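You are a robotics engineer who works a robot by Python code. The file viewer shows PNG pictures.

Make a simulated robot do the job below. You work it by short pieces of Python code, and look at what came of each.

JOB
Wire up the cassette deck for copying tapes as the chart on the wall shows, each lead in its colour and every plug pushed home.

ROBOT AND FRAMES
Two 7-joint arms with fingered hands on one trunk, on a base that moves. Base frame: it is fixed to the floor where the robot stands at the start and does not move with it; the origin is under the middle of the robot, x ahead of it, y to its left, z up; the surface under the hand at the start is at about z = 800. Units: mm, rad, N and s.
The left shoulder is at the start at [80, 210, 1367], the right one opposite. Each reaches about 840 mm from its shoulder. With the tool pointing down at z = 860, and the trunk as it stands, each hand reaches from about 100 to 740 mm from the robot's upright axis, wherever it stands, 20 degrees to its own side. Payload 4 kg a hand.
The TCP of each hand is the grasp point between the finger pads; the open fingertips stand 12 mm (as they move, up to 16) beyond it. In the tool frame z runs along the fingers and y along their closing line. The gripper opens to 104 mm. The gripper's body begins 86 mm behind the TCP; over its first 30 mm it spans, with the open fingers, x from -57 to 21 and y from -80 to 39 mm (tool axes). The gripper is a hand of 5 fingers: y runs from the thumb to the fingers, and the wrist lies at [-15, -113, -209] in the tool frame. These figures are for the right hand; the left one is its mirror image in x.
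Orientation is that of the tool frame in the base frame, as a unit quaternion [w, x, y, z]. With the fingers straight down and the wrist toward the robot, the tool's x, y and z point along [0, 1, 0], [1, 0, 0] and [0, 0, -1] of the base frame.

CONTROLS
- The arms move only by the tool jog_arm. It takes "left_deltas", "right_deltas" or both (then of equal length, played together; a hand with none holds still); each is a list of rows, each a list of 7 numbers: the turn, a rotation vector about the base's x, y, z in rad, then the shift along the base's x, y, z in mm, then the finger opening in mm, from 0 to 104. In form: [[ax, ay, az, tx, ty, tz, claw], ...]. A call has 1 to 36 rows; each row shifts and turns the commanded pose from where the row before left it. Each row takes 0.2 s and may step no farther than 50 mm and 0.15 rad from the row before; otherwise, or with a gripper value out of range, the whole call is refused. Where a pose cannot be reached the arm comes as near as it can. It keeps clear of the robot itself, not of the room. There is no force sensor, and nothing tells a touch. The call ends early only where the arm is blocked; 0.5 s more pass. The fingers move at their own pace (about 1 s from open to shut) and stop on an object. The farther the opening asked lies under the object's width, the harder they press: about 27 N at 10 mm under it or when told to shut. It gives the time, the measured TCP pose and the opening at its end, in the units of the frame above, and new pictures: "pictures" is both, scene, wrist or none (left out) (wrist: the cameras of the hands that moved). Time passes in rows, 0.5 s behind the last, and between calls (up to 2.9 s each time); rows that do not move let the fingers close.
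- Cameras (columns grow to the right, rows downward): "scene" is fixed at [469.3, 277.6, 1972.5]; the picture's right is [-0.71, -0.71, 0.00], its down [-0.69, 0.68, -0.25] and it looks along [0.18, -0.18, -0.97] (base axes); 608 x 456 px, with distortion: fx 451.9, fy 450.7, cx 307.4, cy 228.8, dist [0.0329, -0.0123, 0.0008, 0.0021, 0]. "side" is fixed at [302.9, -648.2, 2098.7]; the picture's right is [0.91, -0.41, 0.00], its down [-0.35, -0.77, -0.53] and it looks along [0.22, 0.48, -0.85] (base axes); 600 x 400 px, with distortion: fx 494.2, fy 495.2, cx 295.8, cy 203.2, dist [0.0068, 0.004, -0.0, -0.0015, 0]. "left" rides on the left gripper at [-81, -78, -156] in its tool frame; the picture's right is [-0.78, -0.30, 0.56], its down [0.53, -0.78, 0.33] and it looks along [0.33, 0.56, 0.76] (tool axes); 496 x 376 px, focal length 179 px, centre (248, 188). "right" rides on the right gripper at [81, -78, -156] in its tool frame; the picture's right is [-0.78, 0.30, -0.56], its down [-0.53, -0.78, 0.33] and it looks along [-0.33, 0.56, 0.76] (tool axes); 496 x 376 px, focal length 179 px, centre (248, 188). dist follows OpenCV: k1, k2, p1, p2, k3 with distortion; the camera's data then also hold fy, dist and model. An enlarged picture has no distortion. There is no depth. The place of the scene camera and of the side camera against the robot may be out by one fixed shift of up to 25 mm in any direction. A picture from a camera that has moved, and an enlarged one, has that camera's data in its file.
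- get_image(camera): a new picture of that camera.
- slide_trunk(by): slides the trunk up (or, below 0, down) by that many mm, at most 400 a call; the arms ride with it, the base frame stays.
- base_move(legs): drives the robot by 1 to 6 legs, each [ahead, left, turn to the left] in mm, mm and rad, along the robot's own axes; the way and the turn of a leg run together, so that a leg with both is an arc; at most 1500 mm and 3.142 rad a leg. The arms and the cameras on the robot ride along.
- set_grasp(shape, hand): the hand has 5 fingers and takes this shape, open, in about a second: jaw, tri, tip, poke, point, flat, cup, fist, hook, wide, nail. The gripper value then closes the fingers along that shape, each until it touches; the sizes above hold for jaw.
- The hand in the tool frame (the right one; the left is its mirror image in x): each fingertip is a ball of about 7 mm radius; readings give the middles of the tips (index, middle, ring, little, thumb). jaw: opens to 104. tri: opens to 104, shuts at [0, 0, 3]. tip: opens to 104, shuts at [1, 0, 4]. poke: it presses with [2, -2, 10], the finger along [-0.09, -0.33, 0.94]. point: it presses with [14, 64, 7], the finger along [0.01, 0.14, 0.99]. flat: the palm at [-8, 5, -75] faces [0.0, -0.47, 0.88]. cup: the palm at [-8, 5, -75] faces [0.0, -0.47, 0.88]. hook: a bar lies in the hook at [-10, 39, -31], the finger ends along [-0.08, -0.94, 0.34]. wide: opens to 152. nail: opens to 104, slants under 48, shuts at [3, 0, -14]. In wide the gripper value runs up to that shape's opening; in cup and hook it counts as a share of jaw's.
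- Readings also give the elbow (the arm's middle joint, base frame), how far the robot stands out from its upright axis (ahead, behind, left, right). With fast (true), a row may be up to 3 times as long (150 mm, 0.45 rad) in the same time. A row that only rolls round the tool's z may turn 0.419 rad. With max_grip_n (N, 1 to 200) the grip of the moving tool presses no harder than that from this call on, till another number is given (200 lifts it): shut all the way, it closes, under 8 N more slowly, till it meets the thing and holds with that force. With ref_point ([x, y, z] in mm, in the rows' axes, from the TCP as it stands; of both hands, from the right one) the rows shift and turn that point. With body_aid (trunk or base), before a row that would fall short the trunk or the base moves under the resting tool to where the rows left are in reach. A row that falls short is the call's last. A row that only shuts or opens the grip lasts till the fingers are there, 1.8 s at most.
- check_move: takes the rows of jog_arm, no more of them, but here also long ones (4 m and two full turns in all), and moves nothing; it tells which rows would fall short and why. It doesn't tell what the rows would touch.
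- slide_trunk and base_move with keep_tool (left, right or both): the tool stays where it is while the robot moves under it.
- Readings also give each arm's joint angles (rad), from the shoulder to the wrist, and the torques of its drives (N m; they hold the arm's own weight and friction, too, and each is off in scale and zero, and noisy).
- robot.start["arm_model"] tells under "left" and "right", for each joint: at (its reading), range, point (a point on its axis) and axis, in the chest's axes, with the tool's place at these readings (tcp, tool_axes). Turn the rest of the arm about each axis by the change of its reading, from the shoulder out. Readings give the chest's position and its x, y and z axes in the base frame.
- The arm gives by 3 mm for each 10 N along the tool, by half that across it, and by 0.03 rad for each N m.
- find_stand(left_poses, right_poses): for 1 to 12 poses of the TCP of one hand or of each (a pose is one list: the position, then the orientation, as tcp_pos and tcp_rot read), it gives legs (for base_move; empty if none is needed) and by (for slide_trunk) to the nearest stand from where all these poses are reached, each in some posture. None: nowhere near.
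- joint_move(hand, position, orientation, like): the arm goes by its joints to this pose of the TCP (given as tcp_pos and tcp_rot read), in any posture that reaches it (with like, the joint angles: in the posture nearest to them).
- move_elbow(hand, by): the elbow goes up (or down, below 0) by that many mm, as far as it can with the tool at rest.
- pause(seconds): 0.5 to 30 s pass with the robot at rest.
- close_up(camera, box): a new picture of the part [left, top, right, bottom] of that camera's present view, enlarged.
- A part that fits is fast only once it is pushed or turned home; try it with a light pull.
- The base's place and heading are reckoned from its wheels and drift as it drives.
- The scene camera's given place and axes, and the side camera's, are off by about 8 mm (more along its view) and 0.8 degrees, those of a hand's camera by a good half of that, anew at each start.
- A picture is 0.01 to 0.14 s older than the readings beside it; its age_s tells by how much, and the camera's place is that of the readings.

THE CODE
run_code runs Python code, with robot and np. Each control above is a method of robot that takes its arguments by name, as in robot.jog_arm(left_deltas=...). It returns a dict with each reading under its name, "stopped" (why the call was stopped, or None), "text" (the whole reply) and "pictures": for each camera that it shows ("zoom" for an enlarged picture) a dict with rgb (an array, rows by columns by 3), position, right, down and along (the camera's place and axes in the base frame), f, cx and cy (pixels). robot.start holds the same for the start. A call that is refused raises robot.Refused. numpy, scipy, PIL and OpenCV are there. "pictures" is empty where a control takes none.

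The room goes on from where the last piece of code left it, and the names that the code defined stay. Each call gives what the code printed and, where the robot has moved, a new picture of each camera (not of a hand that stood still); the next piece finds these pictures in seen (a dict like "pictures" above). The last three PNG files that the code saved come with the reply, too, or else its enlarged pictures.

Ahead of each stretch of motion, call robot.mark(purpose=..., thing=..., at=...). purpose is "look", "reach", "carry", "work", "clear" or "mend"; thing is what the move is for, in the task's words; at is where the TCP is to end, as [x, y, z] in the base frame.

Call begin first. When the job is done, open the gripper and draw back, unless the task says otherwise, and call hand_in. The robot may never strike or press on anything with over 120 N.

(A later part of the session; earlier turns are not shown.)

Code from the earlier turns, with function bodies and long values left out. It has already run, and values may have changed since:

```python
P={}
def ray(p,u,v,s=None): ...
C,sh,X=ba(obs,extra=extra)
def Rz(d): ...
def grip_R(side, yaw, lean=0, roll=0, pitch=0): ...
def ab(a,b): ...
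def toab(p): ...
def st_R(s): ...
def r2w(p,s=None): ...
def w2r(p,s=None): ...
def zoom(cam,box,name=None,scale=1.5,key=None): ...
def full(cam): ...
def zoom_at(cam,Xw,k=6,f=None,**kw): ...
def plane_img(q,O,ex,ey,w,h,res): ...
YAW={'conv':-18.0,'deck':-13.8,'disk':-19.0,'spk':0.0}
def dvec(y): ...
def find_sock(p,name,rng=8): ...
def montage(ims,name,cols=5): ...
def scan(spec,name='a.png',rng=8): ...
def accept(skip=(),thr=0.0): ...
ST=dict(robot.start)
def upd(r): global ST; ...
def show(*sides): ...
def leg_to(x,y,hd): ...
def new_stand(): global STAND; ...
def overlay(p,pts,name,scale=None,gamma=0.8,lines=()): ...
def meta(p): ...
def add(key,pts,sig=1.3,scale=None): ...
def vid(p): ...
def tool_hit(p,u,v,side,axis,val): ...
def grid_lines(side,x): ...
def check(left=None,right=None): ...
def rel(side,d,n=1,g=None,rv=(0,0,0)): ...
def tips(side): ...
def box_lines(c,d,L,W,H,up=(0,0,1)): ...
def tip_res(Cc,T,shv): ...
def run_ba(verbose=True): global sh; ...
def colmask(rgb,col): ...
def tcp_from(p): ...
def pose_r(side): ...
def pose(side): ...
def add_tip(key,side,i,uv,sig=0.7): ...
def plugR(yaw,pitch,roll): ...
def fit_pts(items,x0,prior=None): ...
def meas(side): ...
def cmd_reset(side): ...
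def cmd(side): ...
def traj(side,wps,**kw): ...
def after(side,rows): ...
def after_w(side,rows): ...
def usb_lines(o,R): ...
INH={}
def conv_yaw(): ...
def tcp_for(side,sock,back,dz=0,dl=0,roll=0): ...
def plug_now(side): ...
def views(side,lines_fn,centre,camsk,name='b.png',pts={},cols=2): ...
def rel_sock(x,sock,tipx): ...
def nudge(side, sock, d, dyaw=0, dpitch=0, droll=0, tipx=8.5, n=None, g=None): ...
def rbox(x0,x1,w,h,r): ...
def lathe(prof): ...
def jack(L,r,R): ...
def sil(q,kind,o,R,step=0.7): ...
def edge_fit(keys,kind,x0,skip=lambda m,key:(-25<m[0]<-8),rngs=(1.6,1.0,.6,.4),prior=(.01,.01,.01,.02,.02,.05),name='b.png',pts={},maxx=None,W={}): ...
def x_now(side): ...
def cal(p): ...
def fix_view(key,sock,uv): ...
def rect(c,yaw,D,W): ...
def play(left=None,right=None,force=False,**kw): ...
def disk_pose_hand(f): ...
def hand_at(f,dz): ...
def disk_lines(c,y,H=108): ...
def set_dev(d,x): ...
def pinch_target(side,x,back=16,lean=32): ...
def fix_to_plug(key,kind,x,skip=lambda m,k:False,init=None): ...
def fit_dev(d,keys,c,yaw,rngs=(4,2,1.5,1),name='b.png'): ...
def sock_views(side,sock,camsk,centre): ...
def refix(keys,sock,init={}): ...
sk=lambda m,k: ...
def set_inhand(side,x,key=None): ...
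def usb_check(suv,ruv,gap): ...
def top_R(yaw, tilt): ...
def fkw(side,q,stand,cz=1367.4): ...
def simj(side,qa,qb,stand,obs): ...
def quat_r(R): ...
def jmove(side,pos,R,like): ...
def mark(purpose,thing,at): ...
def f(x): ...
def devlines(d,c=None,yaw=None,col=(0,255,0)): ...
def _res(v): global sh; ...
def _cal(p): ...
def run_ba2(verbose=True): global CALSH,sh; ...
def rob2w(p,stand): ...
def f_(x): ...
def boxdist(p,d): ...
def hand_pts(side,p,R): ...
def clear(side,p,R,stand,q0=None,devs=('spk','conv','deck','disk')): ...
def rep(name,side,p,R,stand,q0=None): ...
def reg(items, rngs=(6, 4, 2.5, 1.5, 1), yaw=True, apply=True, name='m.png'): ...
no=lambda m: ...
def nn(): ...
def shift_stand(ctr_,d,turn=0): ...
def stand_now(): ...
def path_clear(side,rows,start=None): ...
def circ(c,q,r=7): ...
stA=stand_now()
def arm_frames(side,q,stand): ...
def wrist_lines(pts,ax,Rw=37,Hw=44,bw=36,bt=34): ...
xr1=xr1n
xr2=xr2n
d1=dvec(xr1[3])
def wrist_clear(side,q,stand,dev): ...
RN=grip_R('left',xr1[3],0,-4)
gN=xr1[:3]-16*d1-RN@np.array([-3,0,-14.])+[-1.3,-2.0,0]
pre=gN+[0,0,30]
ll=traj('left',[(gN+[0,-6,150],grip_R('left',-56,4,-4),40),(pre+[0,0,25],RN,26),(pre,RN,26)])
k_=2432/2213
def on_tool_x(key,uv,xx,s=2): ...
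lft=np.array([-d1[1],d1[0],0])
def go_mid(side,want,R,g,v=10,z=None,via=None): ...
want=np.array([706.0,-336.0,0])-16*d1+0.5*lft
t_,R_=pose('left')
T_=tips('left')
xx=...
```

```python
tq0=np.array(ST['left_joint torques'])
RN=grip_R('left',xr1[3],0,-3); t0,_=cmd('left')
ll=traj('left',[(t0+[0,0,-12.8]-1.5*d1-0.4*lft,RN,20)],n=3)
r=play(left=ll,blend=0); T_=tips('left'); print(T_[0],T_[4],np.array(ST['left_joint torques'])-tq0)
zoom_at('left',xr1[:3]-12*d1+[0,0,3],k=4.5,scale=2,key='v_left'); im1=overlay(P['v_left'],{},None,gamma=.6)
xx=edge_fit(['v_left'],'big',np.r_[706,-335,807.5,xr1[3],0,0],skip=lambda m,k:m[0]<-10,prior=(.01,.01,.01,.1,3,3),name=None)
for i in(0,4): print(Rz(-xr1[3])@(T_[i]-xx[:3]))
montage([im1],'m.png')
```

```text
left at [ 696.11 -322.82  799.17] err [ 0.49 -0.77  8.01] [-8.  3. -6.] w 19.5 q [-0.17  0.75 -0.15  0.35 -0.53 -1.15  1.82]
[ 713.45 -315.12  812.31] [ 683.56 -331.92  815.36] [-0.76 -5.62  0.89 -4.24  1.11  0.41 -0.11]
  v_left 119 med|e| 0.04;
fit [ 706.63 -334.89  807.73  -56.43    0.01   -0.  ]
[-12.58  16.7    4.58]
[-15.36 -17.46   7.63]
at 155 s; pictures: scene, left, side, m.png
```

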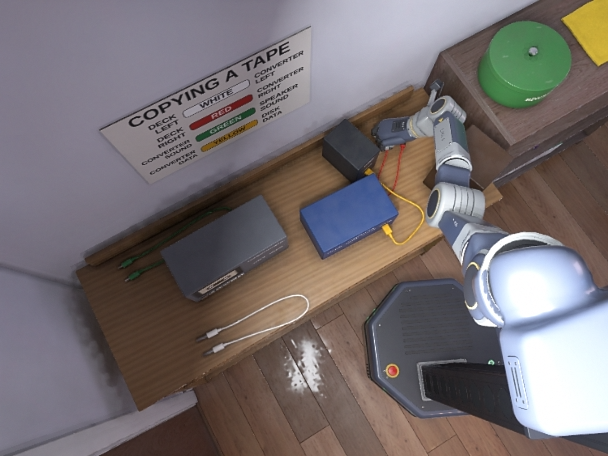

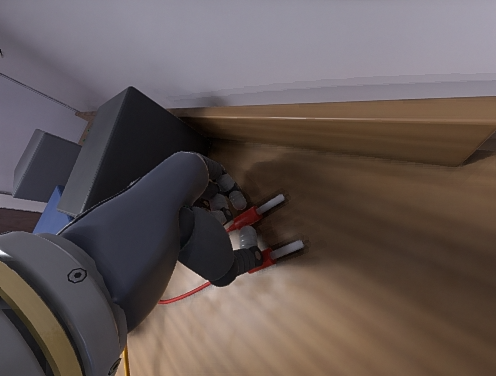

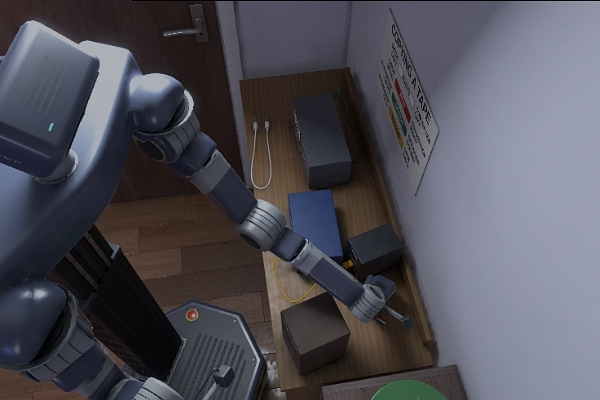

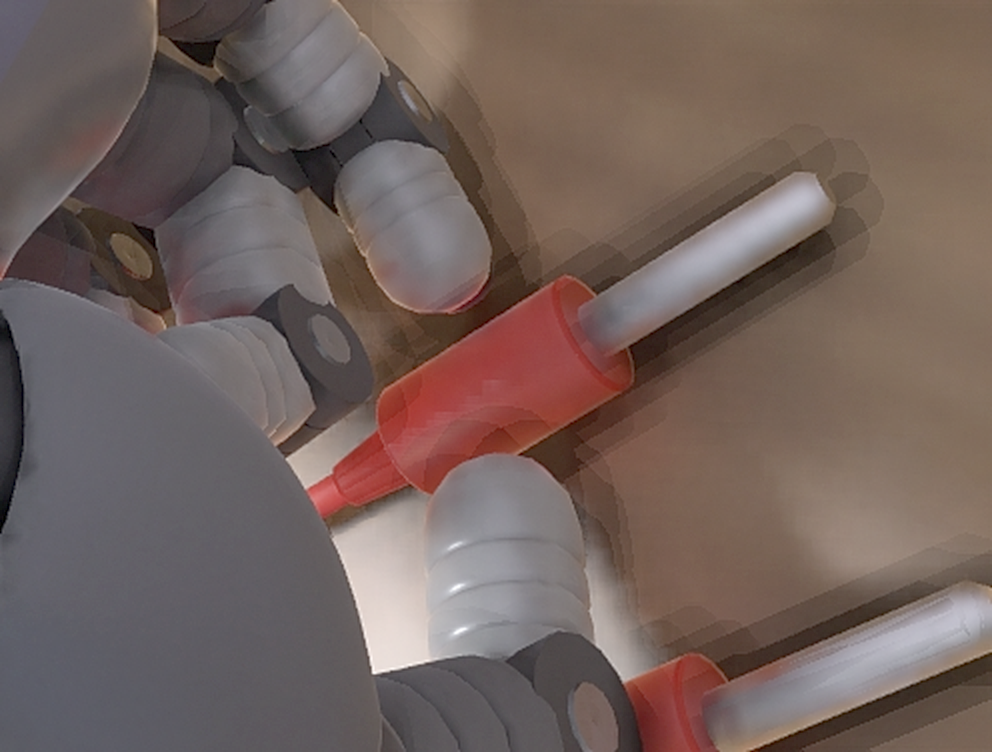

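```python
t_,R_=pose('left'); T_=tips('left'); print([R_.T@(p-t_) for p in T_])
P['v_left'].pop('fix',None)
print('middle DIP',on_tool_x('v_left',(332,338),-0.5),'index DIP',on_tool_x('v_left',(412,100),-11),'thumb IP',on_tool_x('v_left',(592,715),-12.5))
print('wrist',wrist_clear('left',np.array(ST['left_joint angles']),stand_now(),'spk'))
zoom_at('scene',[680,-315,840],k=6,scale=2,key='v_scene'); zoom_at('side',[680,-335,830],k=6,scale=2,key='v_side')
zoom_at('right',[600,-350,920],k=2.5,scale=2,key='v_right')
zoom_at('left',t_+R_@np.array([5,15,-30.]),k=3,scale=2,key='v_left2')
montage([overlay(P[k],{},None,gamma=.6) for k in['v_scene','v_side','v_right','v_left2']],'m.png',2)
```

```text
[array([ -3.5,  16.9, -14.2]), array([  9.2,  -3.8, -46.9]), array([ 25.2,  -8.7, -55.3]), array([ 36. ,  -8.1, -61.4]), array([ -0.9, -17.4, -15.2])]
middle DIP [ -0.5    1.35 -35.44] index DIP [-11.    30.35 -22.57] thumb IP [-12.5  -41.66 -31.02]
wrist 20.59930188777401
at 155 s; pictures: none, as the robot has not moved
```

View /workdir/runs/start0/m.png

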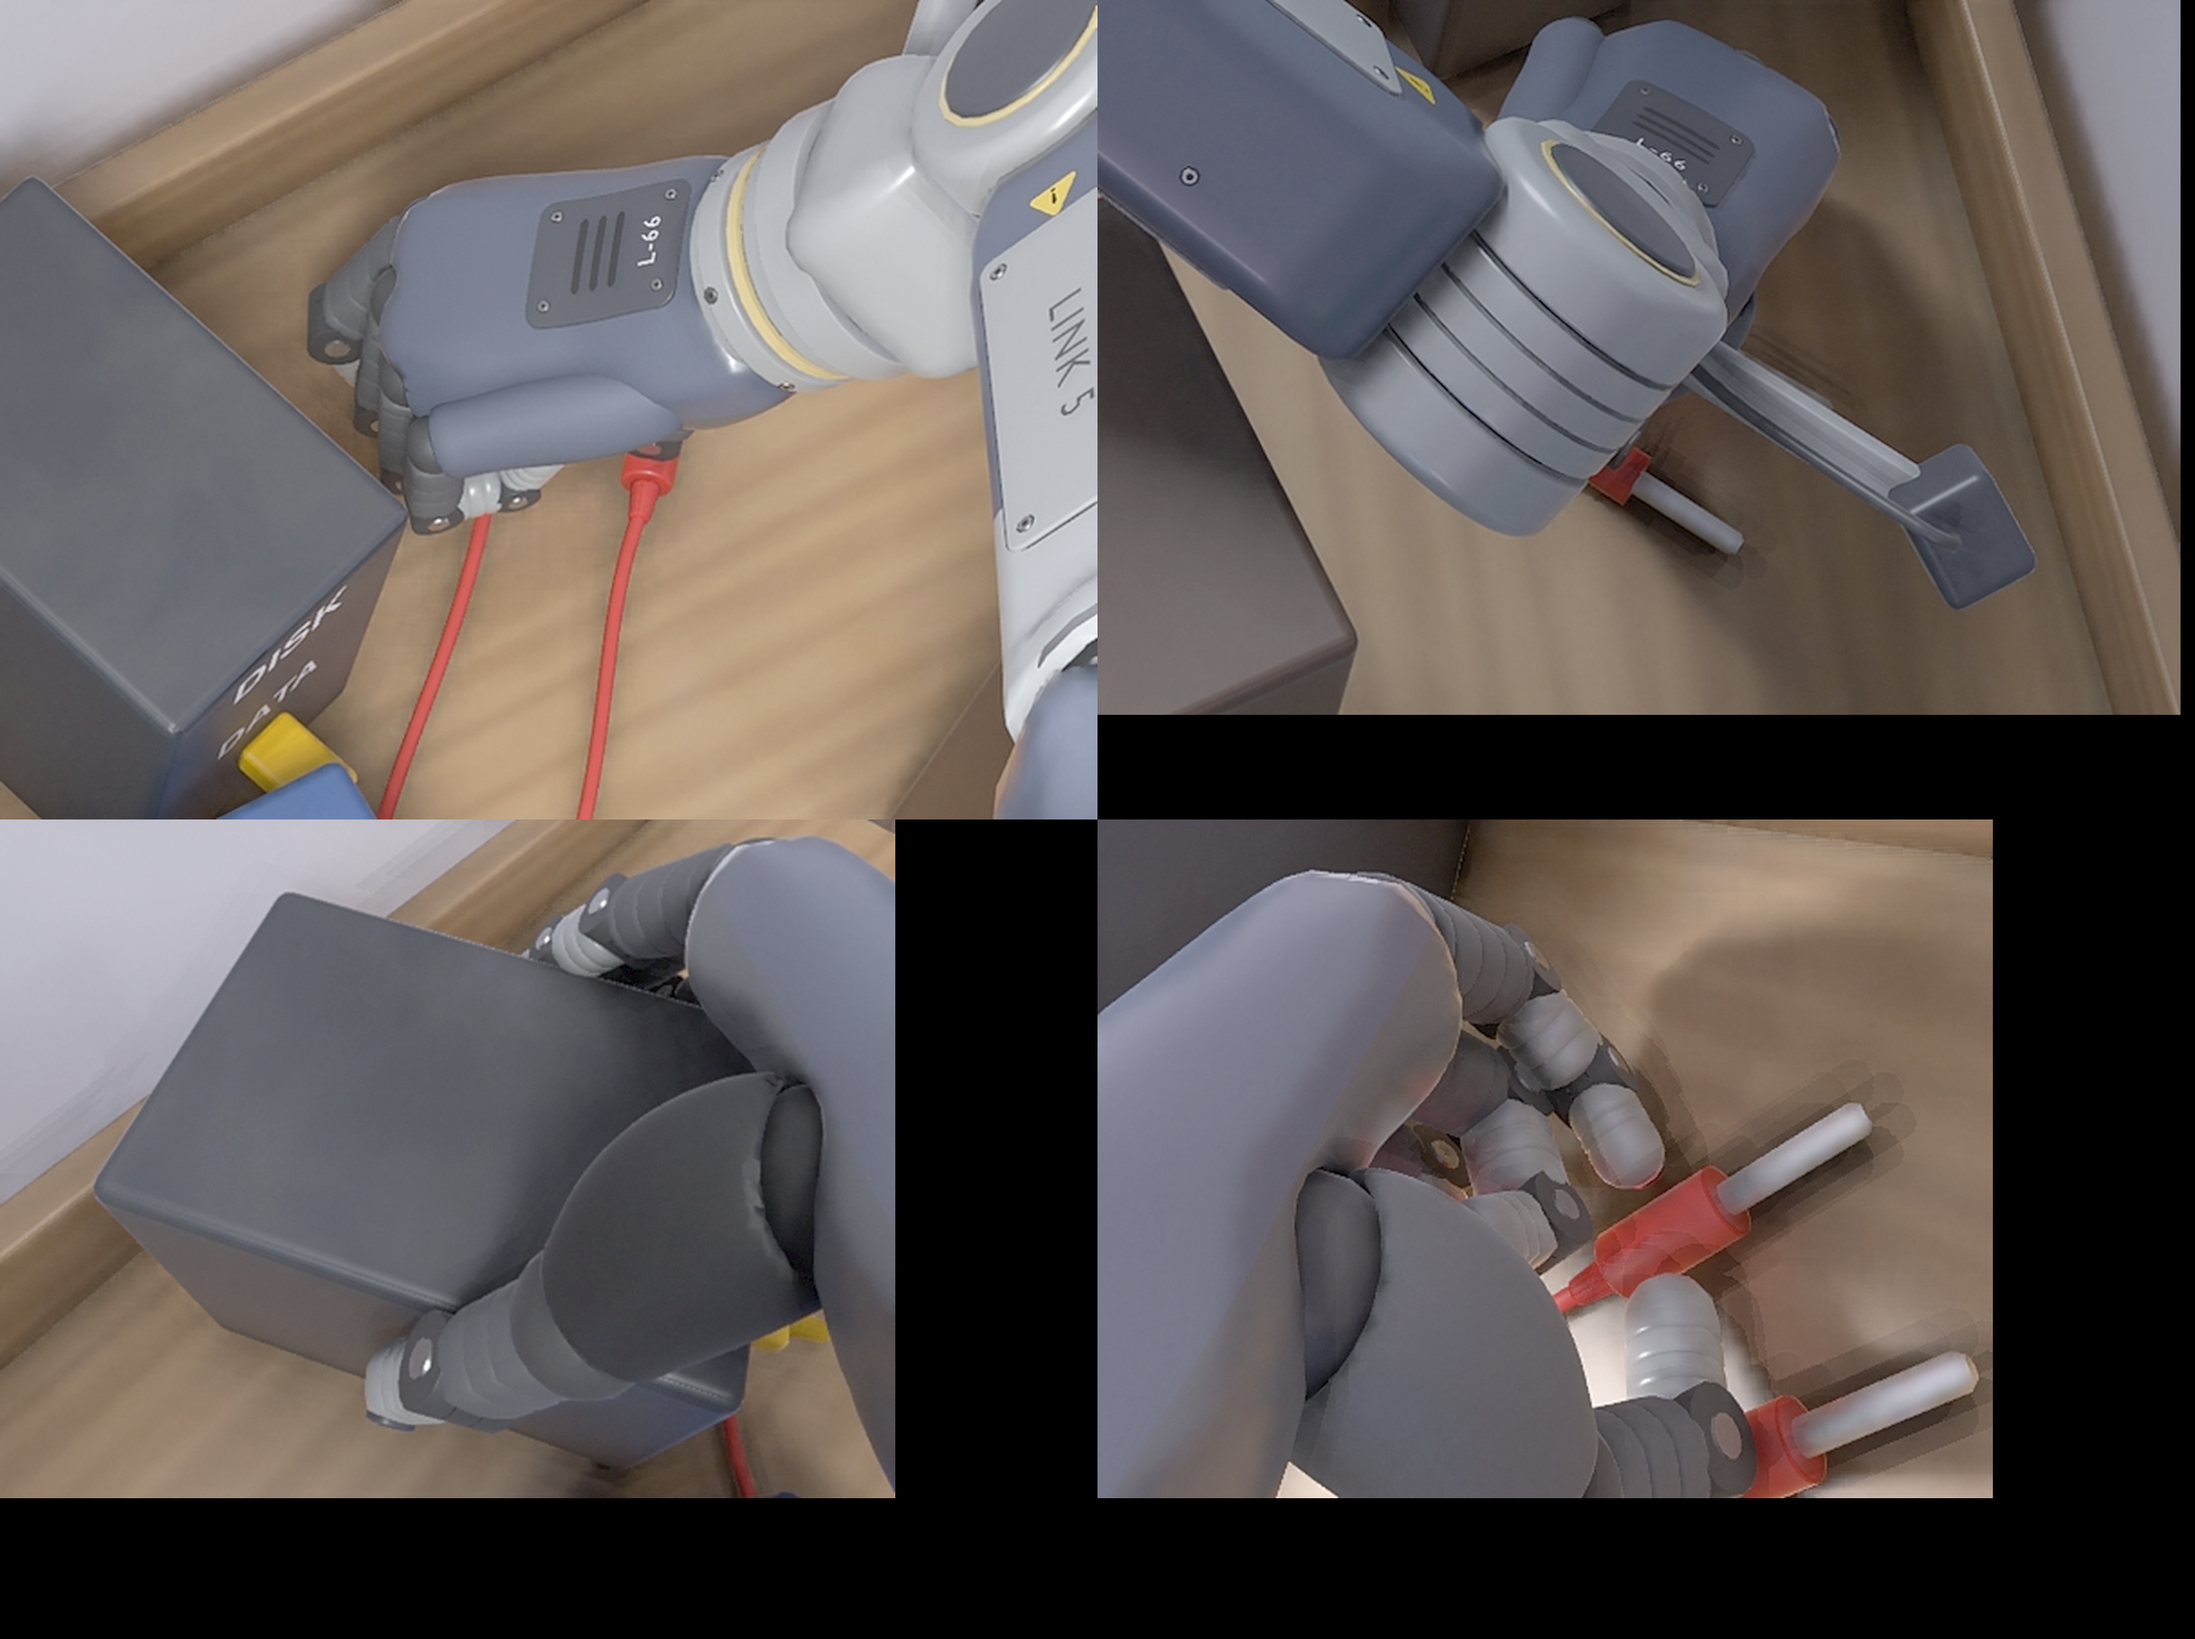

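```python
RN=grip_R('left',xr1[3],0,-1); t0,_=cmd('left')
ll=traj('left',[(t0+[0,0,6.0]-0.8*d1,RN,20)],n=2)+rel('left',[0,0,0],1,g=0)
r=play(left=ll,blend=0,max_grip_n=5); t_,R_=pose('left'); T_=tips('left'); print([R_.T@(p-t_) for p in(T_[0],T_[4])],T_[0],T_[4],np.array(ST['left_joint torques'])-tq0)
zoom_at('left',xr1[:3]-12*d1+[0,0,3],k=4.5,scale=2,key='v_left'); im1=overlay(P['v_left'],{},None,gamma=.6)
xx=edge_fit(['v_left'],'big',np.r_[706,-335,808,xr1[3],0,0],skip=lambda m,k:m[0]<-8,prior=(.01,.01,.01,.02,.02,3),name=None,rngs=(3,2,1,.6,.4))
for i in(0,4): print(Rz(-xr1[3])@(T_[i]-xx[:3]))
montage([im1],'m.png')
```

```text
left at [ 694.15 -321.82  799.17] err [-1.01 -0.41  2.01] [-6.  5.  1.] w 8.7 q [-0.19  0.74 -0.16  0.36 -0.56 -1.18  1.85]
[array([ -3.7,  10.9, -12.5]), array([ -2.7, -12.1, -14.8])] [ 705.75 -317.96  811.57] [ 686.18 -329.97  814.43] [-0.99 -2.35  0.24 -2.47  0.45  0.03 -0.03]
  v_left 113 med|e| 0.03;
fit [ 703.29 -336.71  807.53  -58.76    2.37   -0.  ]
[-14.17  12.52   4.04]
[-15.15 -10.41   6.91]
at 157 s; pictures: scene, left, side, m.png
```

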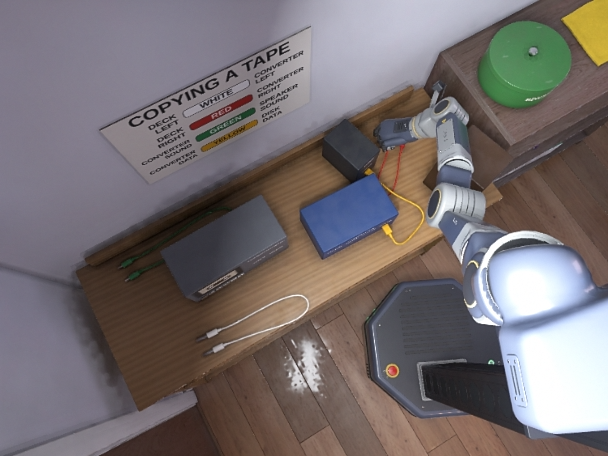

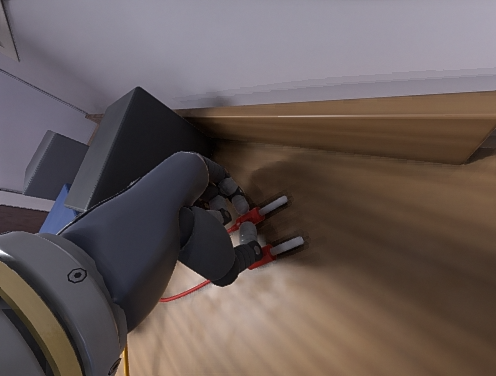

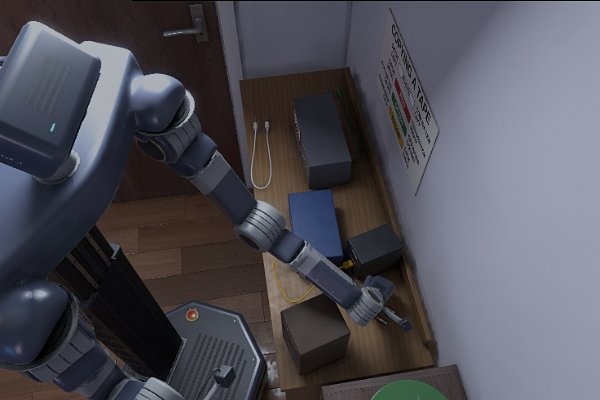

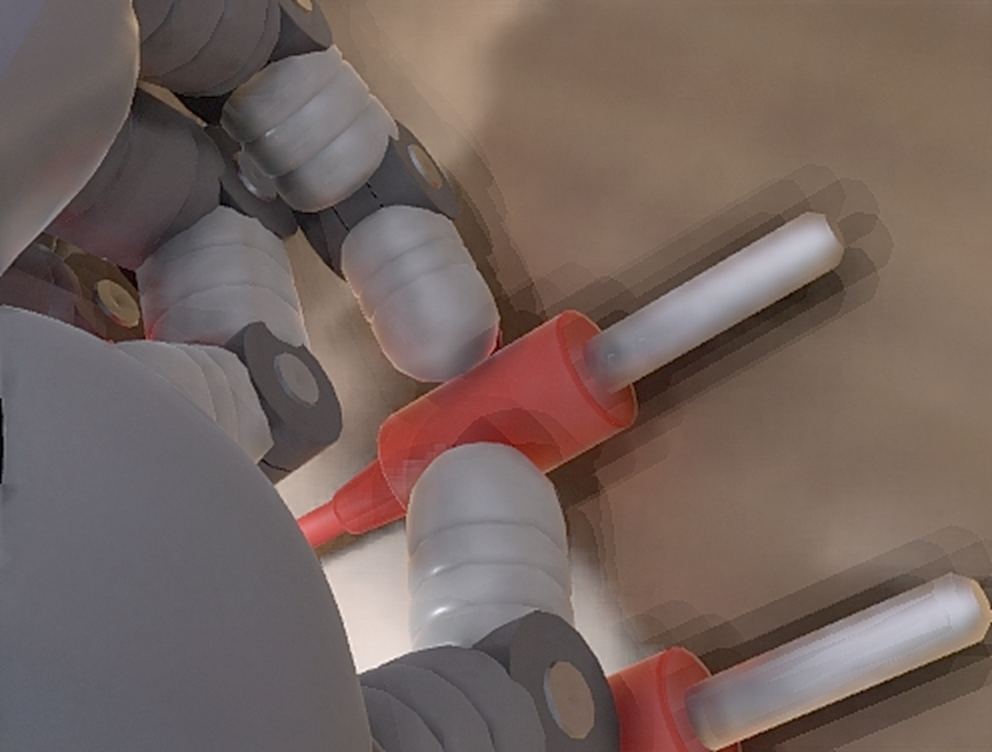

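```python
mark('carry','red plug to deck RIGHT',X['deck_R']-50*dvec(YAW['deck']))
r=play(left=rel('left',[0,0,24],3,g=0),blend=0); t_,R_=pose('left'); T_=tips('left'); print([R_.T@(p-t_) for p in(T_[0],T_[4])])
c_now=(T_[0]+T_[4])/2
zoom_at('left',c_now,k=4.5,scale=2,key='v_left'); zoom_at('side',c_now,k=6,scale=2,key='v_side');zoom_at('scene',c_now,k=6,scale=2,key='v_scene')
montage([overlay(P[k],{},None,gamma=.6) for k in['v_left','v_side']],'m.png',2)
```

```text
left at [ 694.34 -320.02  819.95] err [-0.8   1.39 -1.2 ] [-2.  2.  1.] w 8.8 q [-0.18  0.69 -0.16  0.52 -0.55 -1.27  1.79]
[array([ -3.1,  10.9, -13.2]), array([ -2.4, -13.1, -14.6])]
at 158 s; pictures: scene, left, side
```

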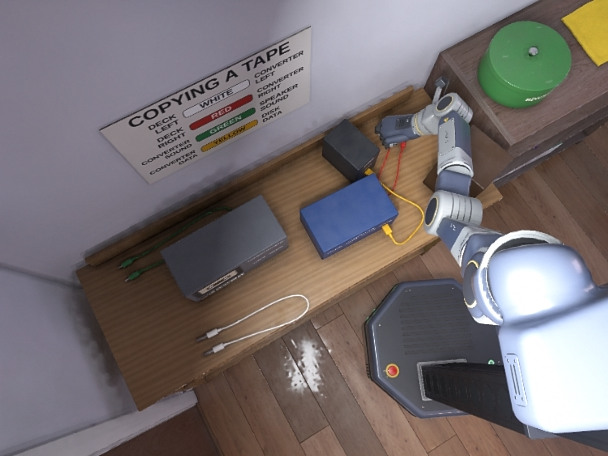

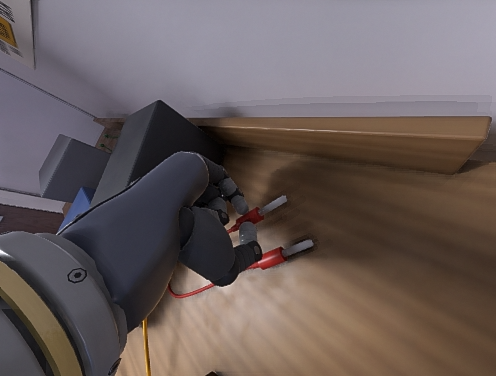

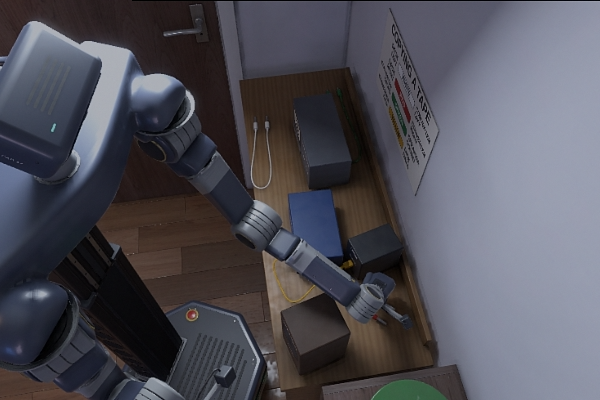

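View /workdir/runs/start0/m.png

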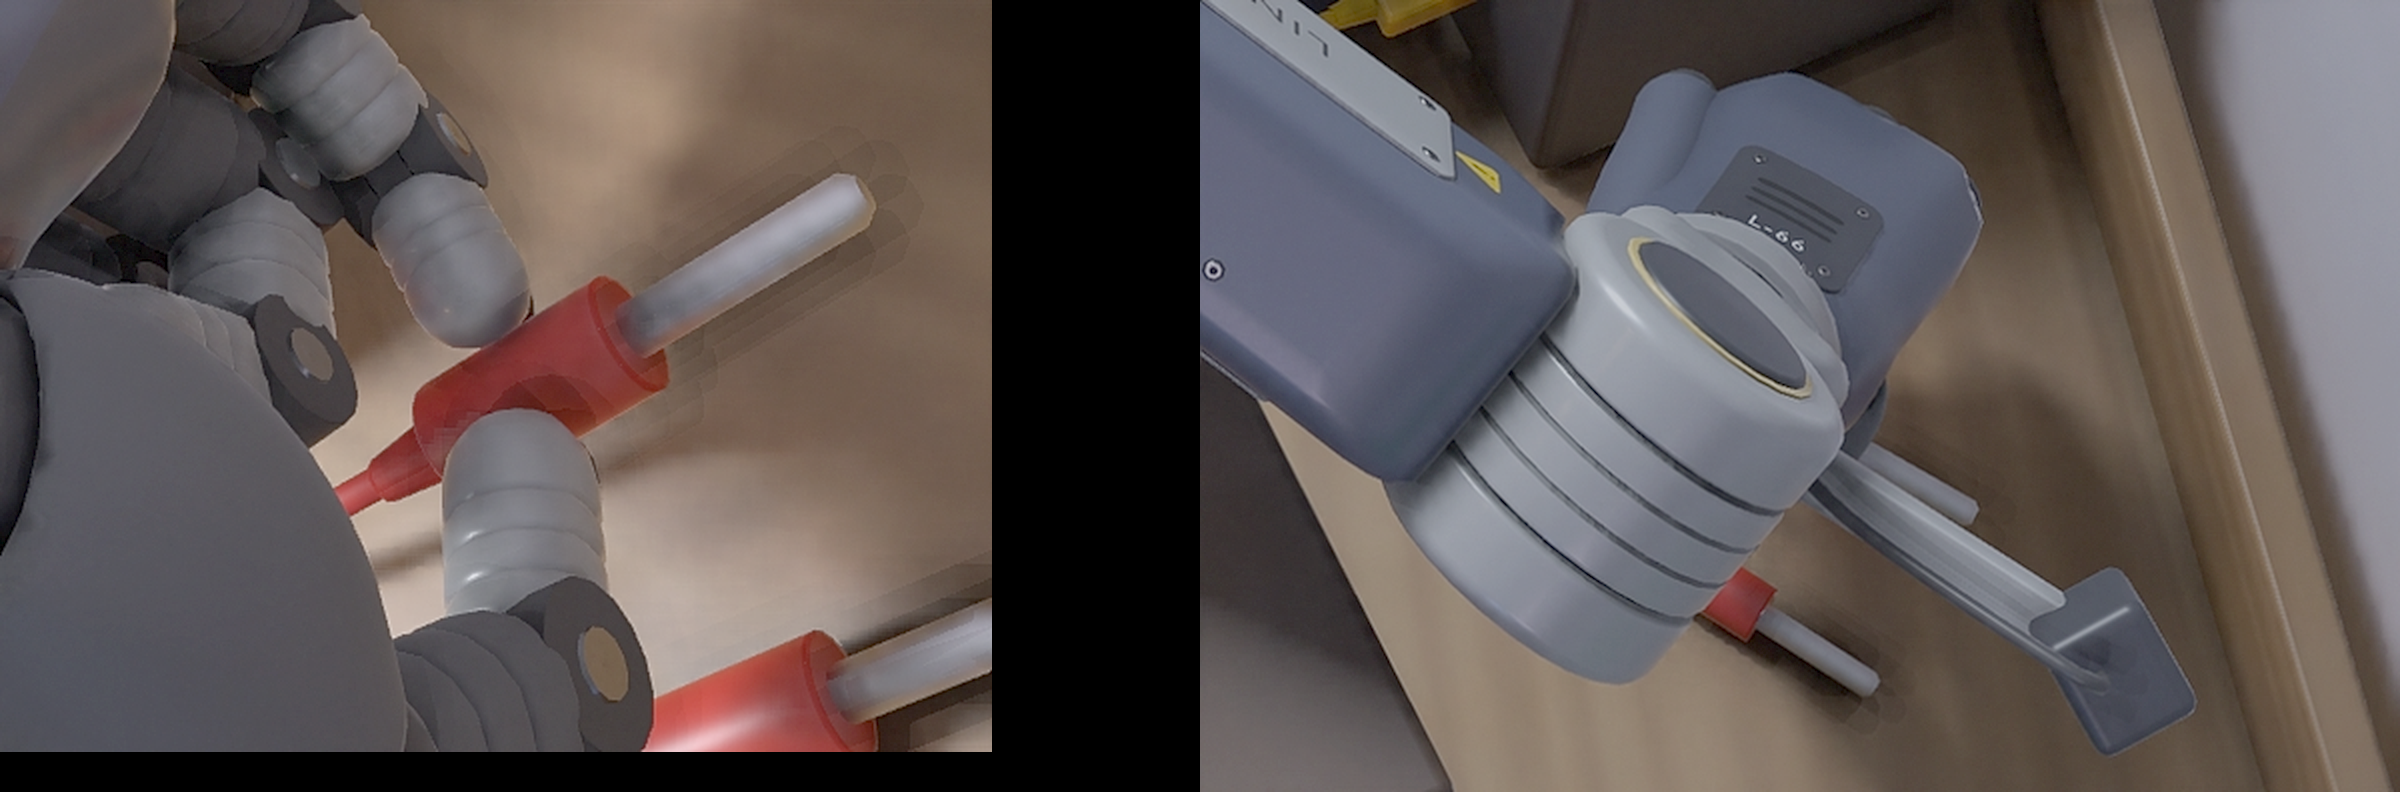

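```python
xg=edge_fit(['v_left'],'big',np.r_[703.3,-335,828.5,-58,2,0],skip=lambda m,k:m[0]<-27 or -22<m[0]<-8,prior=(.01,.01,.01,.02,.02,3),name=None,rngs=(3,2,1,.6,.4)); set_inhand('left',xg); print(INH['left'][0])
ll=traj('left',[((700,-348,868),grip_R('left',-58,1,-1),0),((696,-356,960),grip_R('left',-57,0,0,5),0),((685,-345,1100),grip_R('left',-54,0,0,15),0)],v=26)
path_clear('left',ll)
r=play(left=ll)
for cam,k in [('scene',2.5),('side',2.5)]: zoom_at(cam,[660,-290,950],k=k,scale=2,key='e_'+cam)
zoom_at('left',pose('left')[0]+[0,0,-60],k=1.5,scale=2,key='v_left')
montage([overlay(P[k],{},None,gamma=.6,scale=1.5) for k in['e_scene','e_side','v_left']],'m.png',3)
```

```text
v_left 128 med|e| 0.03;
fit [ 703.33 -334.24  828.08  -56.34   -0.8     0.  ]
[-17.24  -1.16  -7.67]
clearance {'spk': 20, 'disk': 33, 'wall': 50} q [-0.97  1.17  1.34  1.39 -1.57 -1.17  1.14]
left at [ 683.36 -342.86 1099.47] err [-1.62  2.16 -0.53] [ 3. -0. -3.] w 8.8 q [-0.17  0.71 -0.18  1.42 -0.58 -1.87  1.49]
at 161 s; pictures: scene, left, side
```

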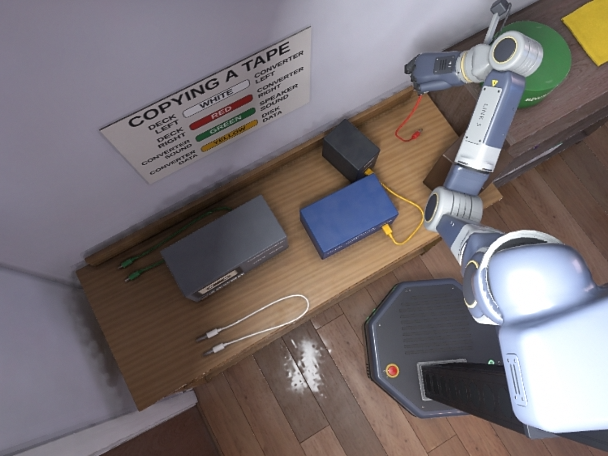

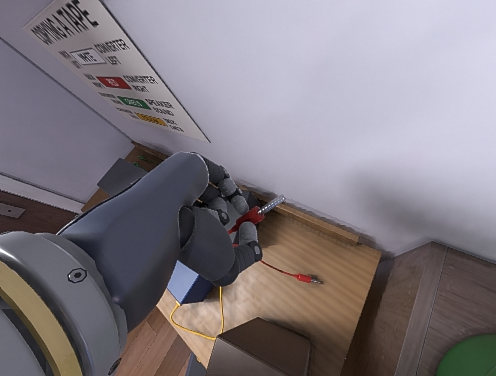

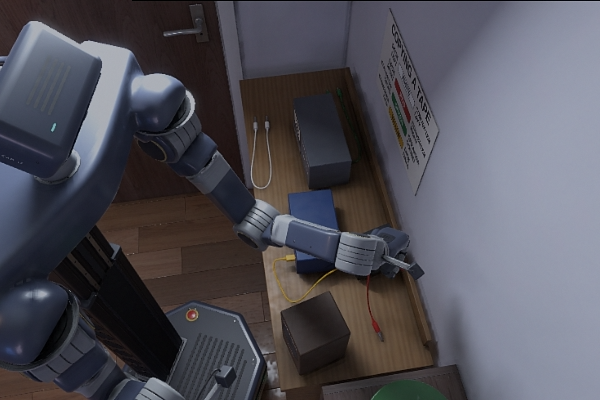

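View /workdir/runs/start0/m.png

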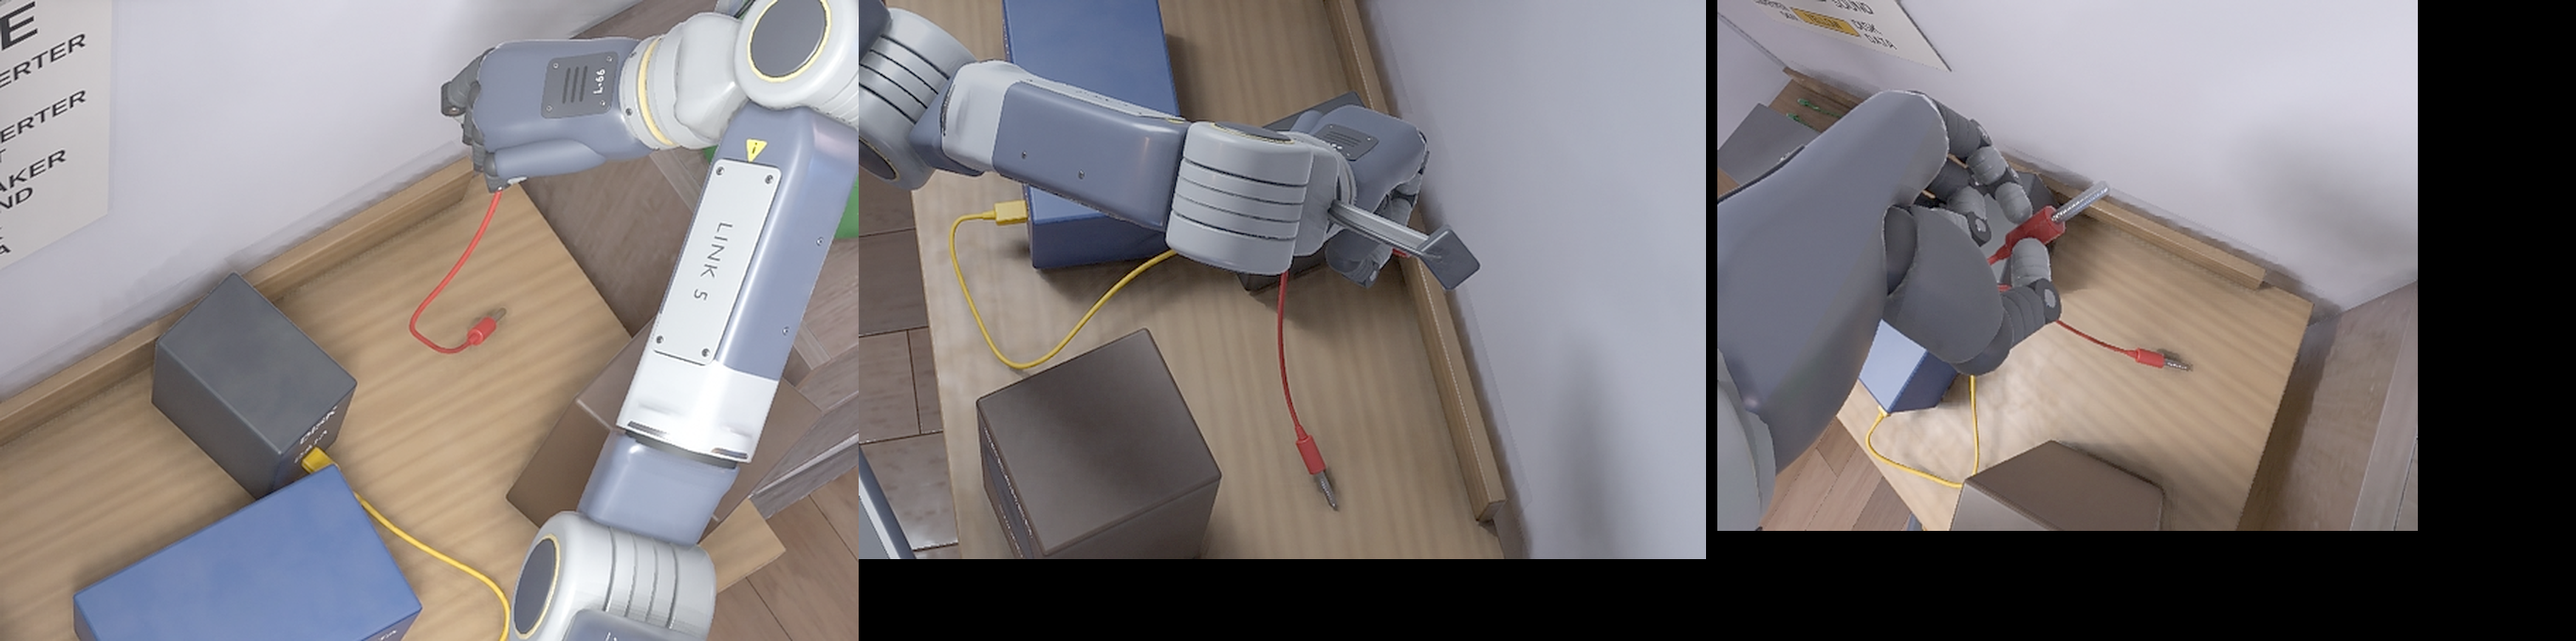

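```python
def tri2(obs):
    A=np.zeros((3,3)); b=np.zeros(3); rays=[]
    for key,uv,s in obs:
        o,d=ray(cal(P[key]),*uv,s); M=np.eye(3)-np.outer(d,d); A+=M; b+=M@o; rays.append((o,M))
    x=np.linalg.solve(A,b); return x,max(np.linalg.norm(M@(x-o)) for o,M in rays)
k_=2736/2576
for nm,a,b in [('tip',(503,312),(476,511)),('shoulder',(488,324),(458,472)),('tail',(470,343),(441,430))]:
    print(nm,tri2([('e_scene',np.array(a)*k_,1.5),('e_side',np.array(b)*k_,1.5)]))
print(x_now('left'))
q=np.array(ST['left_joint angles'])
for p,yaw,pit in [((670,-300,1220),-50,25),((640,-150,1230),-40,25),((630,0,1230),-30,25),((630,30,1150),-25,20),((630,100,1000),-15,10),((630,147,835),-13.6,3)]:
    q=rep(str((p,yaw,pit)),'left',p,grip_R('left',yaw,0,0,pit),stA,q)
```

```text
tip (array([ 655.31, -419.21,  795.11]), np.float64(0.20460275437072023))
shoulder (array([ 652.99, -391.5 ,  814.26]), np.float64(1.0081072593317861))
tail (array([ 651.27, -361.01,  829.21]), np.float64(0.49546641162611943))
[ 691.67 -355.07 1110.78  -54.63   14.1     1.29]
((670, -300, 1220), -50, 25) [-1.01  1.2   1.08  1.72 -1.49 -1.36  0.99] err 0.1 {}
((640, -150, 1230), -40, 25) [-1.1   1.36  1.24  2.16 -1.61 -1.2   0.71] err 0.0 {}
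((630, 0, 1230), -30, 25) [-0.74  1.45  1.25  2.4  -1.43 -1.18  0.22] err 0.1 {}
((630, 30, 1150), -25, 20) [-0.71  1.22  1.58  2.36 -1.16 -1.11  0.33] err 0.1 {}
((630, 100, 1000), -15, 10) [-0.74  0.61  1.87  2.02 -0.9  -1.18  0.78] err 0.0 {}
((630, 147, 835), -13.6, 3) [-0.7   0.33  1.95  1.48 -0.86 -0.95  1.1 ] err 0.0 {'conv': 29, 'deck': 43}
at 161 s; pictures: none, as the robot has not moved
```

```python
ll=traj('left',[((675,-335,1190),grip_R('left',-52,0,0,26),0),((665,-280,1255),grip_R('left',-48,0,0,34),0),((655,-160,1262),grip_R('left',-42,0,0,34),0),((650,-60,1255),grip_R('left',-36,0,0,34),0)],v=24)
check(left=ll)
r=play(left=ll)
for cam,k in [('scene',2.5),('side',2.5)]: zoom_at(cam,[640,-90,1000],k=k,scale=2,key='e_'+cam)
zoom_at('left',pose('left')[0]+[0,0,-120],k=1.5,scale=2,key='v_left')
montage([overlay(P[k],{},None,gamma=.6,scale=1.4) for k in['e_scene','e_side','v_left']],'m.png',3)
```

```text
19 rows: every row is in reach
left fingertips at the last pose, as now bent (base frame): [[652.0, -56.0, 1268.0], [617.0, -46.0, 1298.0], [601.0, -38.0, 1294.0], [590.0, -31.0, 1291.0], [636.0, -74.0, 1269.0]]
left at [ 650.51  -59.43 1255.52] err [0.51 0.57 0.52] [-4. -2.  3.] w 8.8 q [-0.54  0.95  0.82  2.39 -1.15 -1.73  0.51]
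at 166 s; pictures: scene, left, side
```

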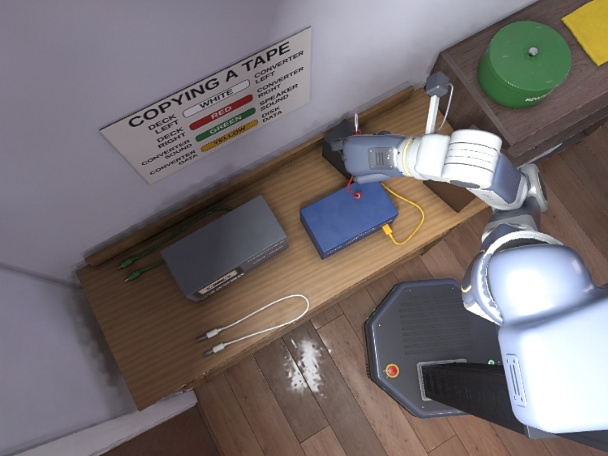

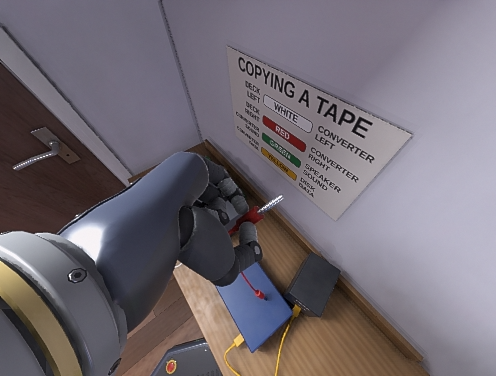

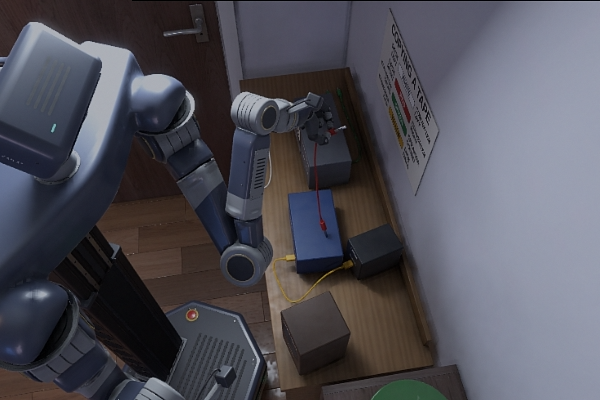

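View /workdir/runs/start0/m.png

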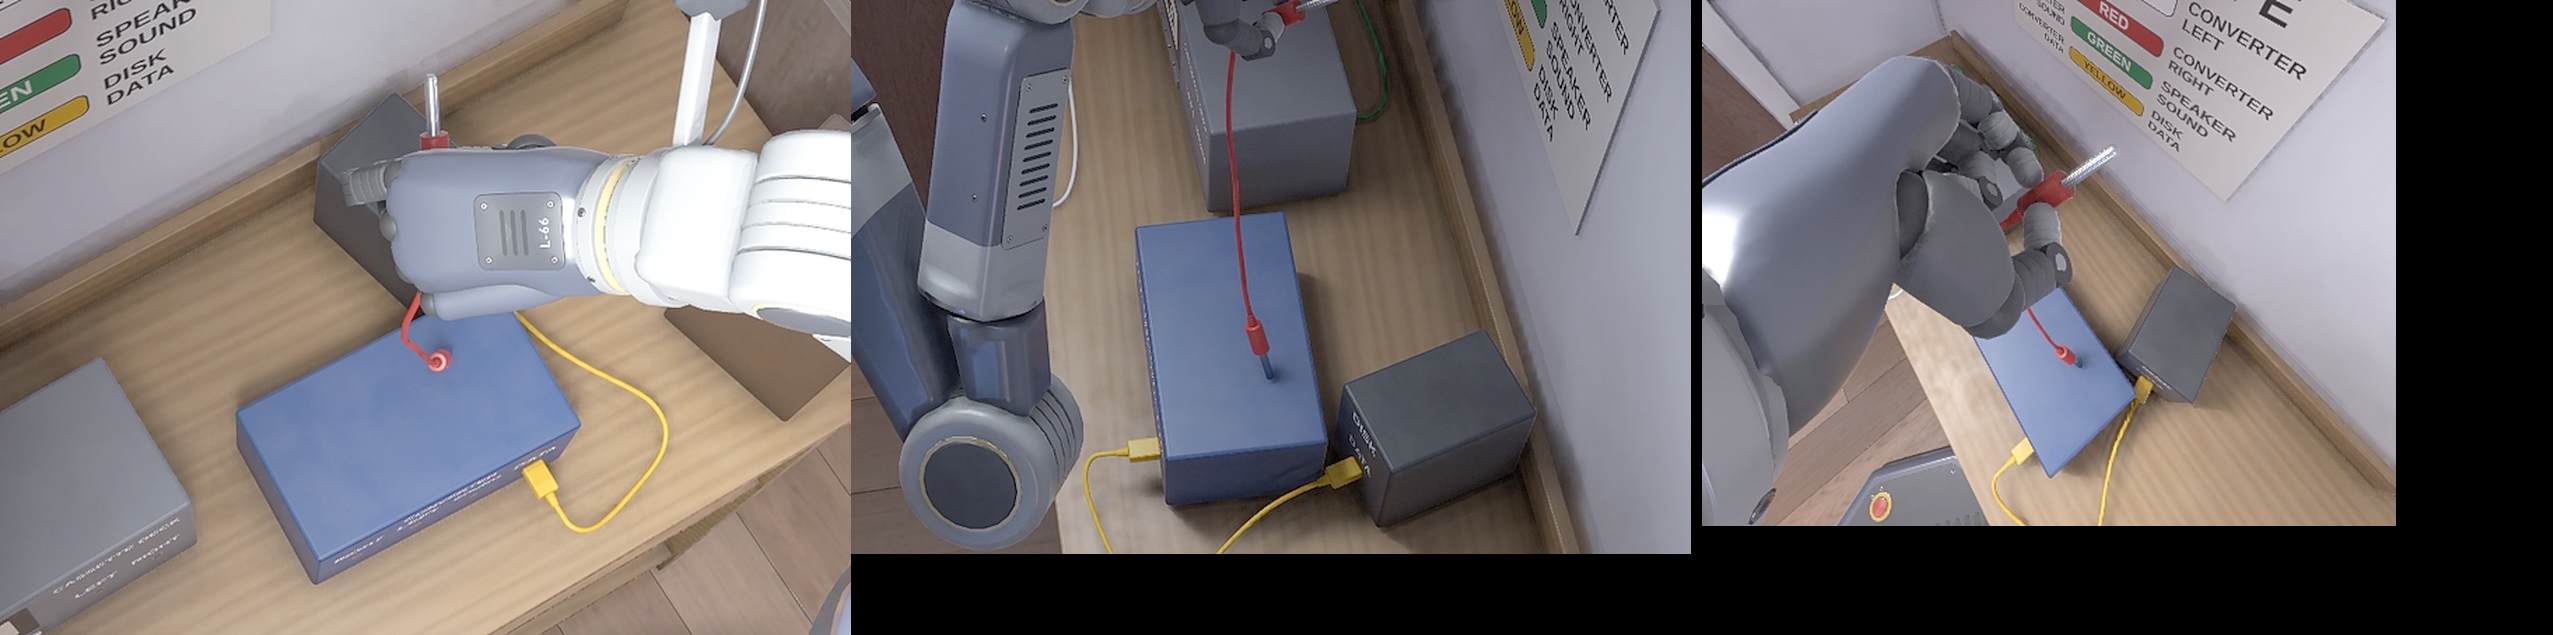

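```python
print(tri2([('e_scene',(441,358),1.4),('e_side',(1270-851,378),1.4)]),tri2([('e_scene',(439,361),1.4),('e_side',(1254-851,320),1.4)]))
ll=traj('left',[((652,-25,1170),grip_R('left',-33,0,0,28),0),((648,25,1080),grip_R('left',-28,0,0,18),0),((638,85,990),grip_R('left',-22,0,0,9),0)],v=22)
path_clear('left',ll)
r=play(left=ll)
for cam,k in [('scene',3),('side',3)]: zoom_at(cam,[610,10,900],k=k,scale=2,key='e_'+cam)
zoom_at('left',[620,-20,890],k=1.5,scale=2,key='v_left')
montage([overlay(P[k],{},None,gamma=.6,scale=1.4) for k in['e_scene','e_side','v_left']],'m.png',3)
```

```text
(array([ 634.01, -113.54,  885.61]), np.float64(1.1961110515382787)) (array([625.76, -90.58, 947.48]), np.float64(0.8209449321597084))
clearance {} q [-0.82  0.56  1.9   2.   -0.83 -1.18  0.73]
left at [638.03  86.7  989.41] err [ 0.05  1.7  -0.59] [3. 0. 2.] w 8.8 q [-1.04  0.3   1.94  2.01 -0.71 -1.36  0.92]
at 170 s; pictures: scene, left, side
```

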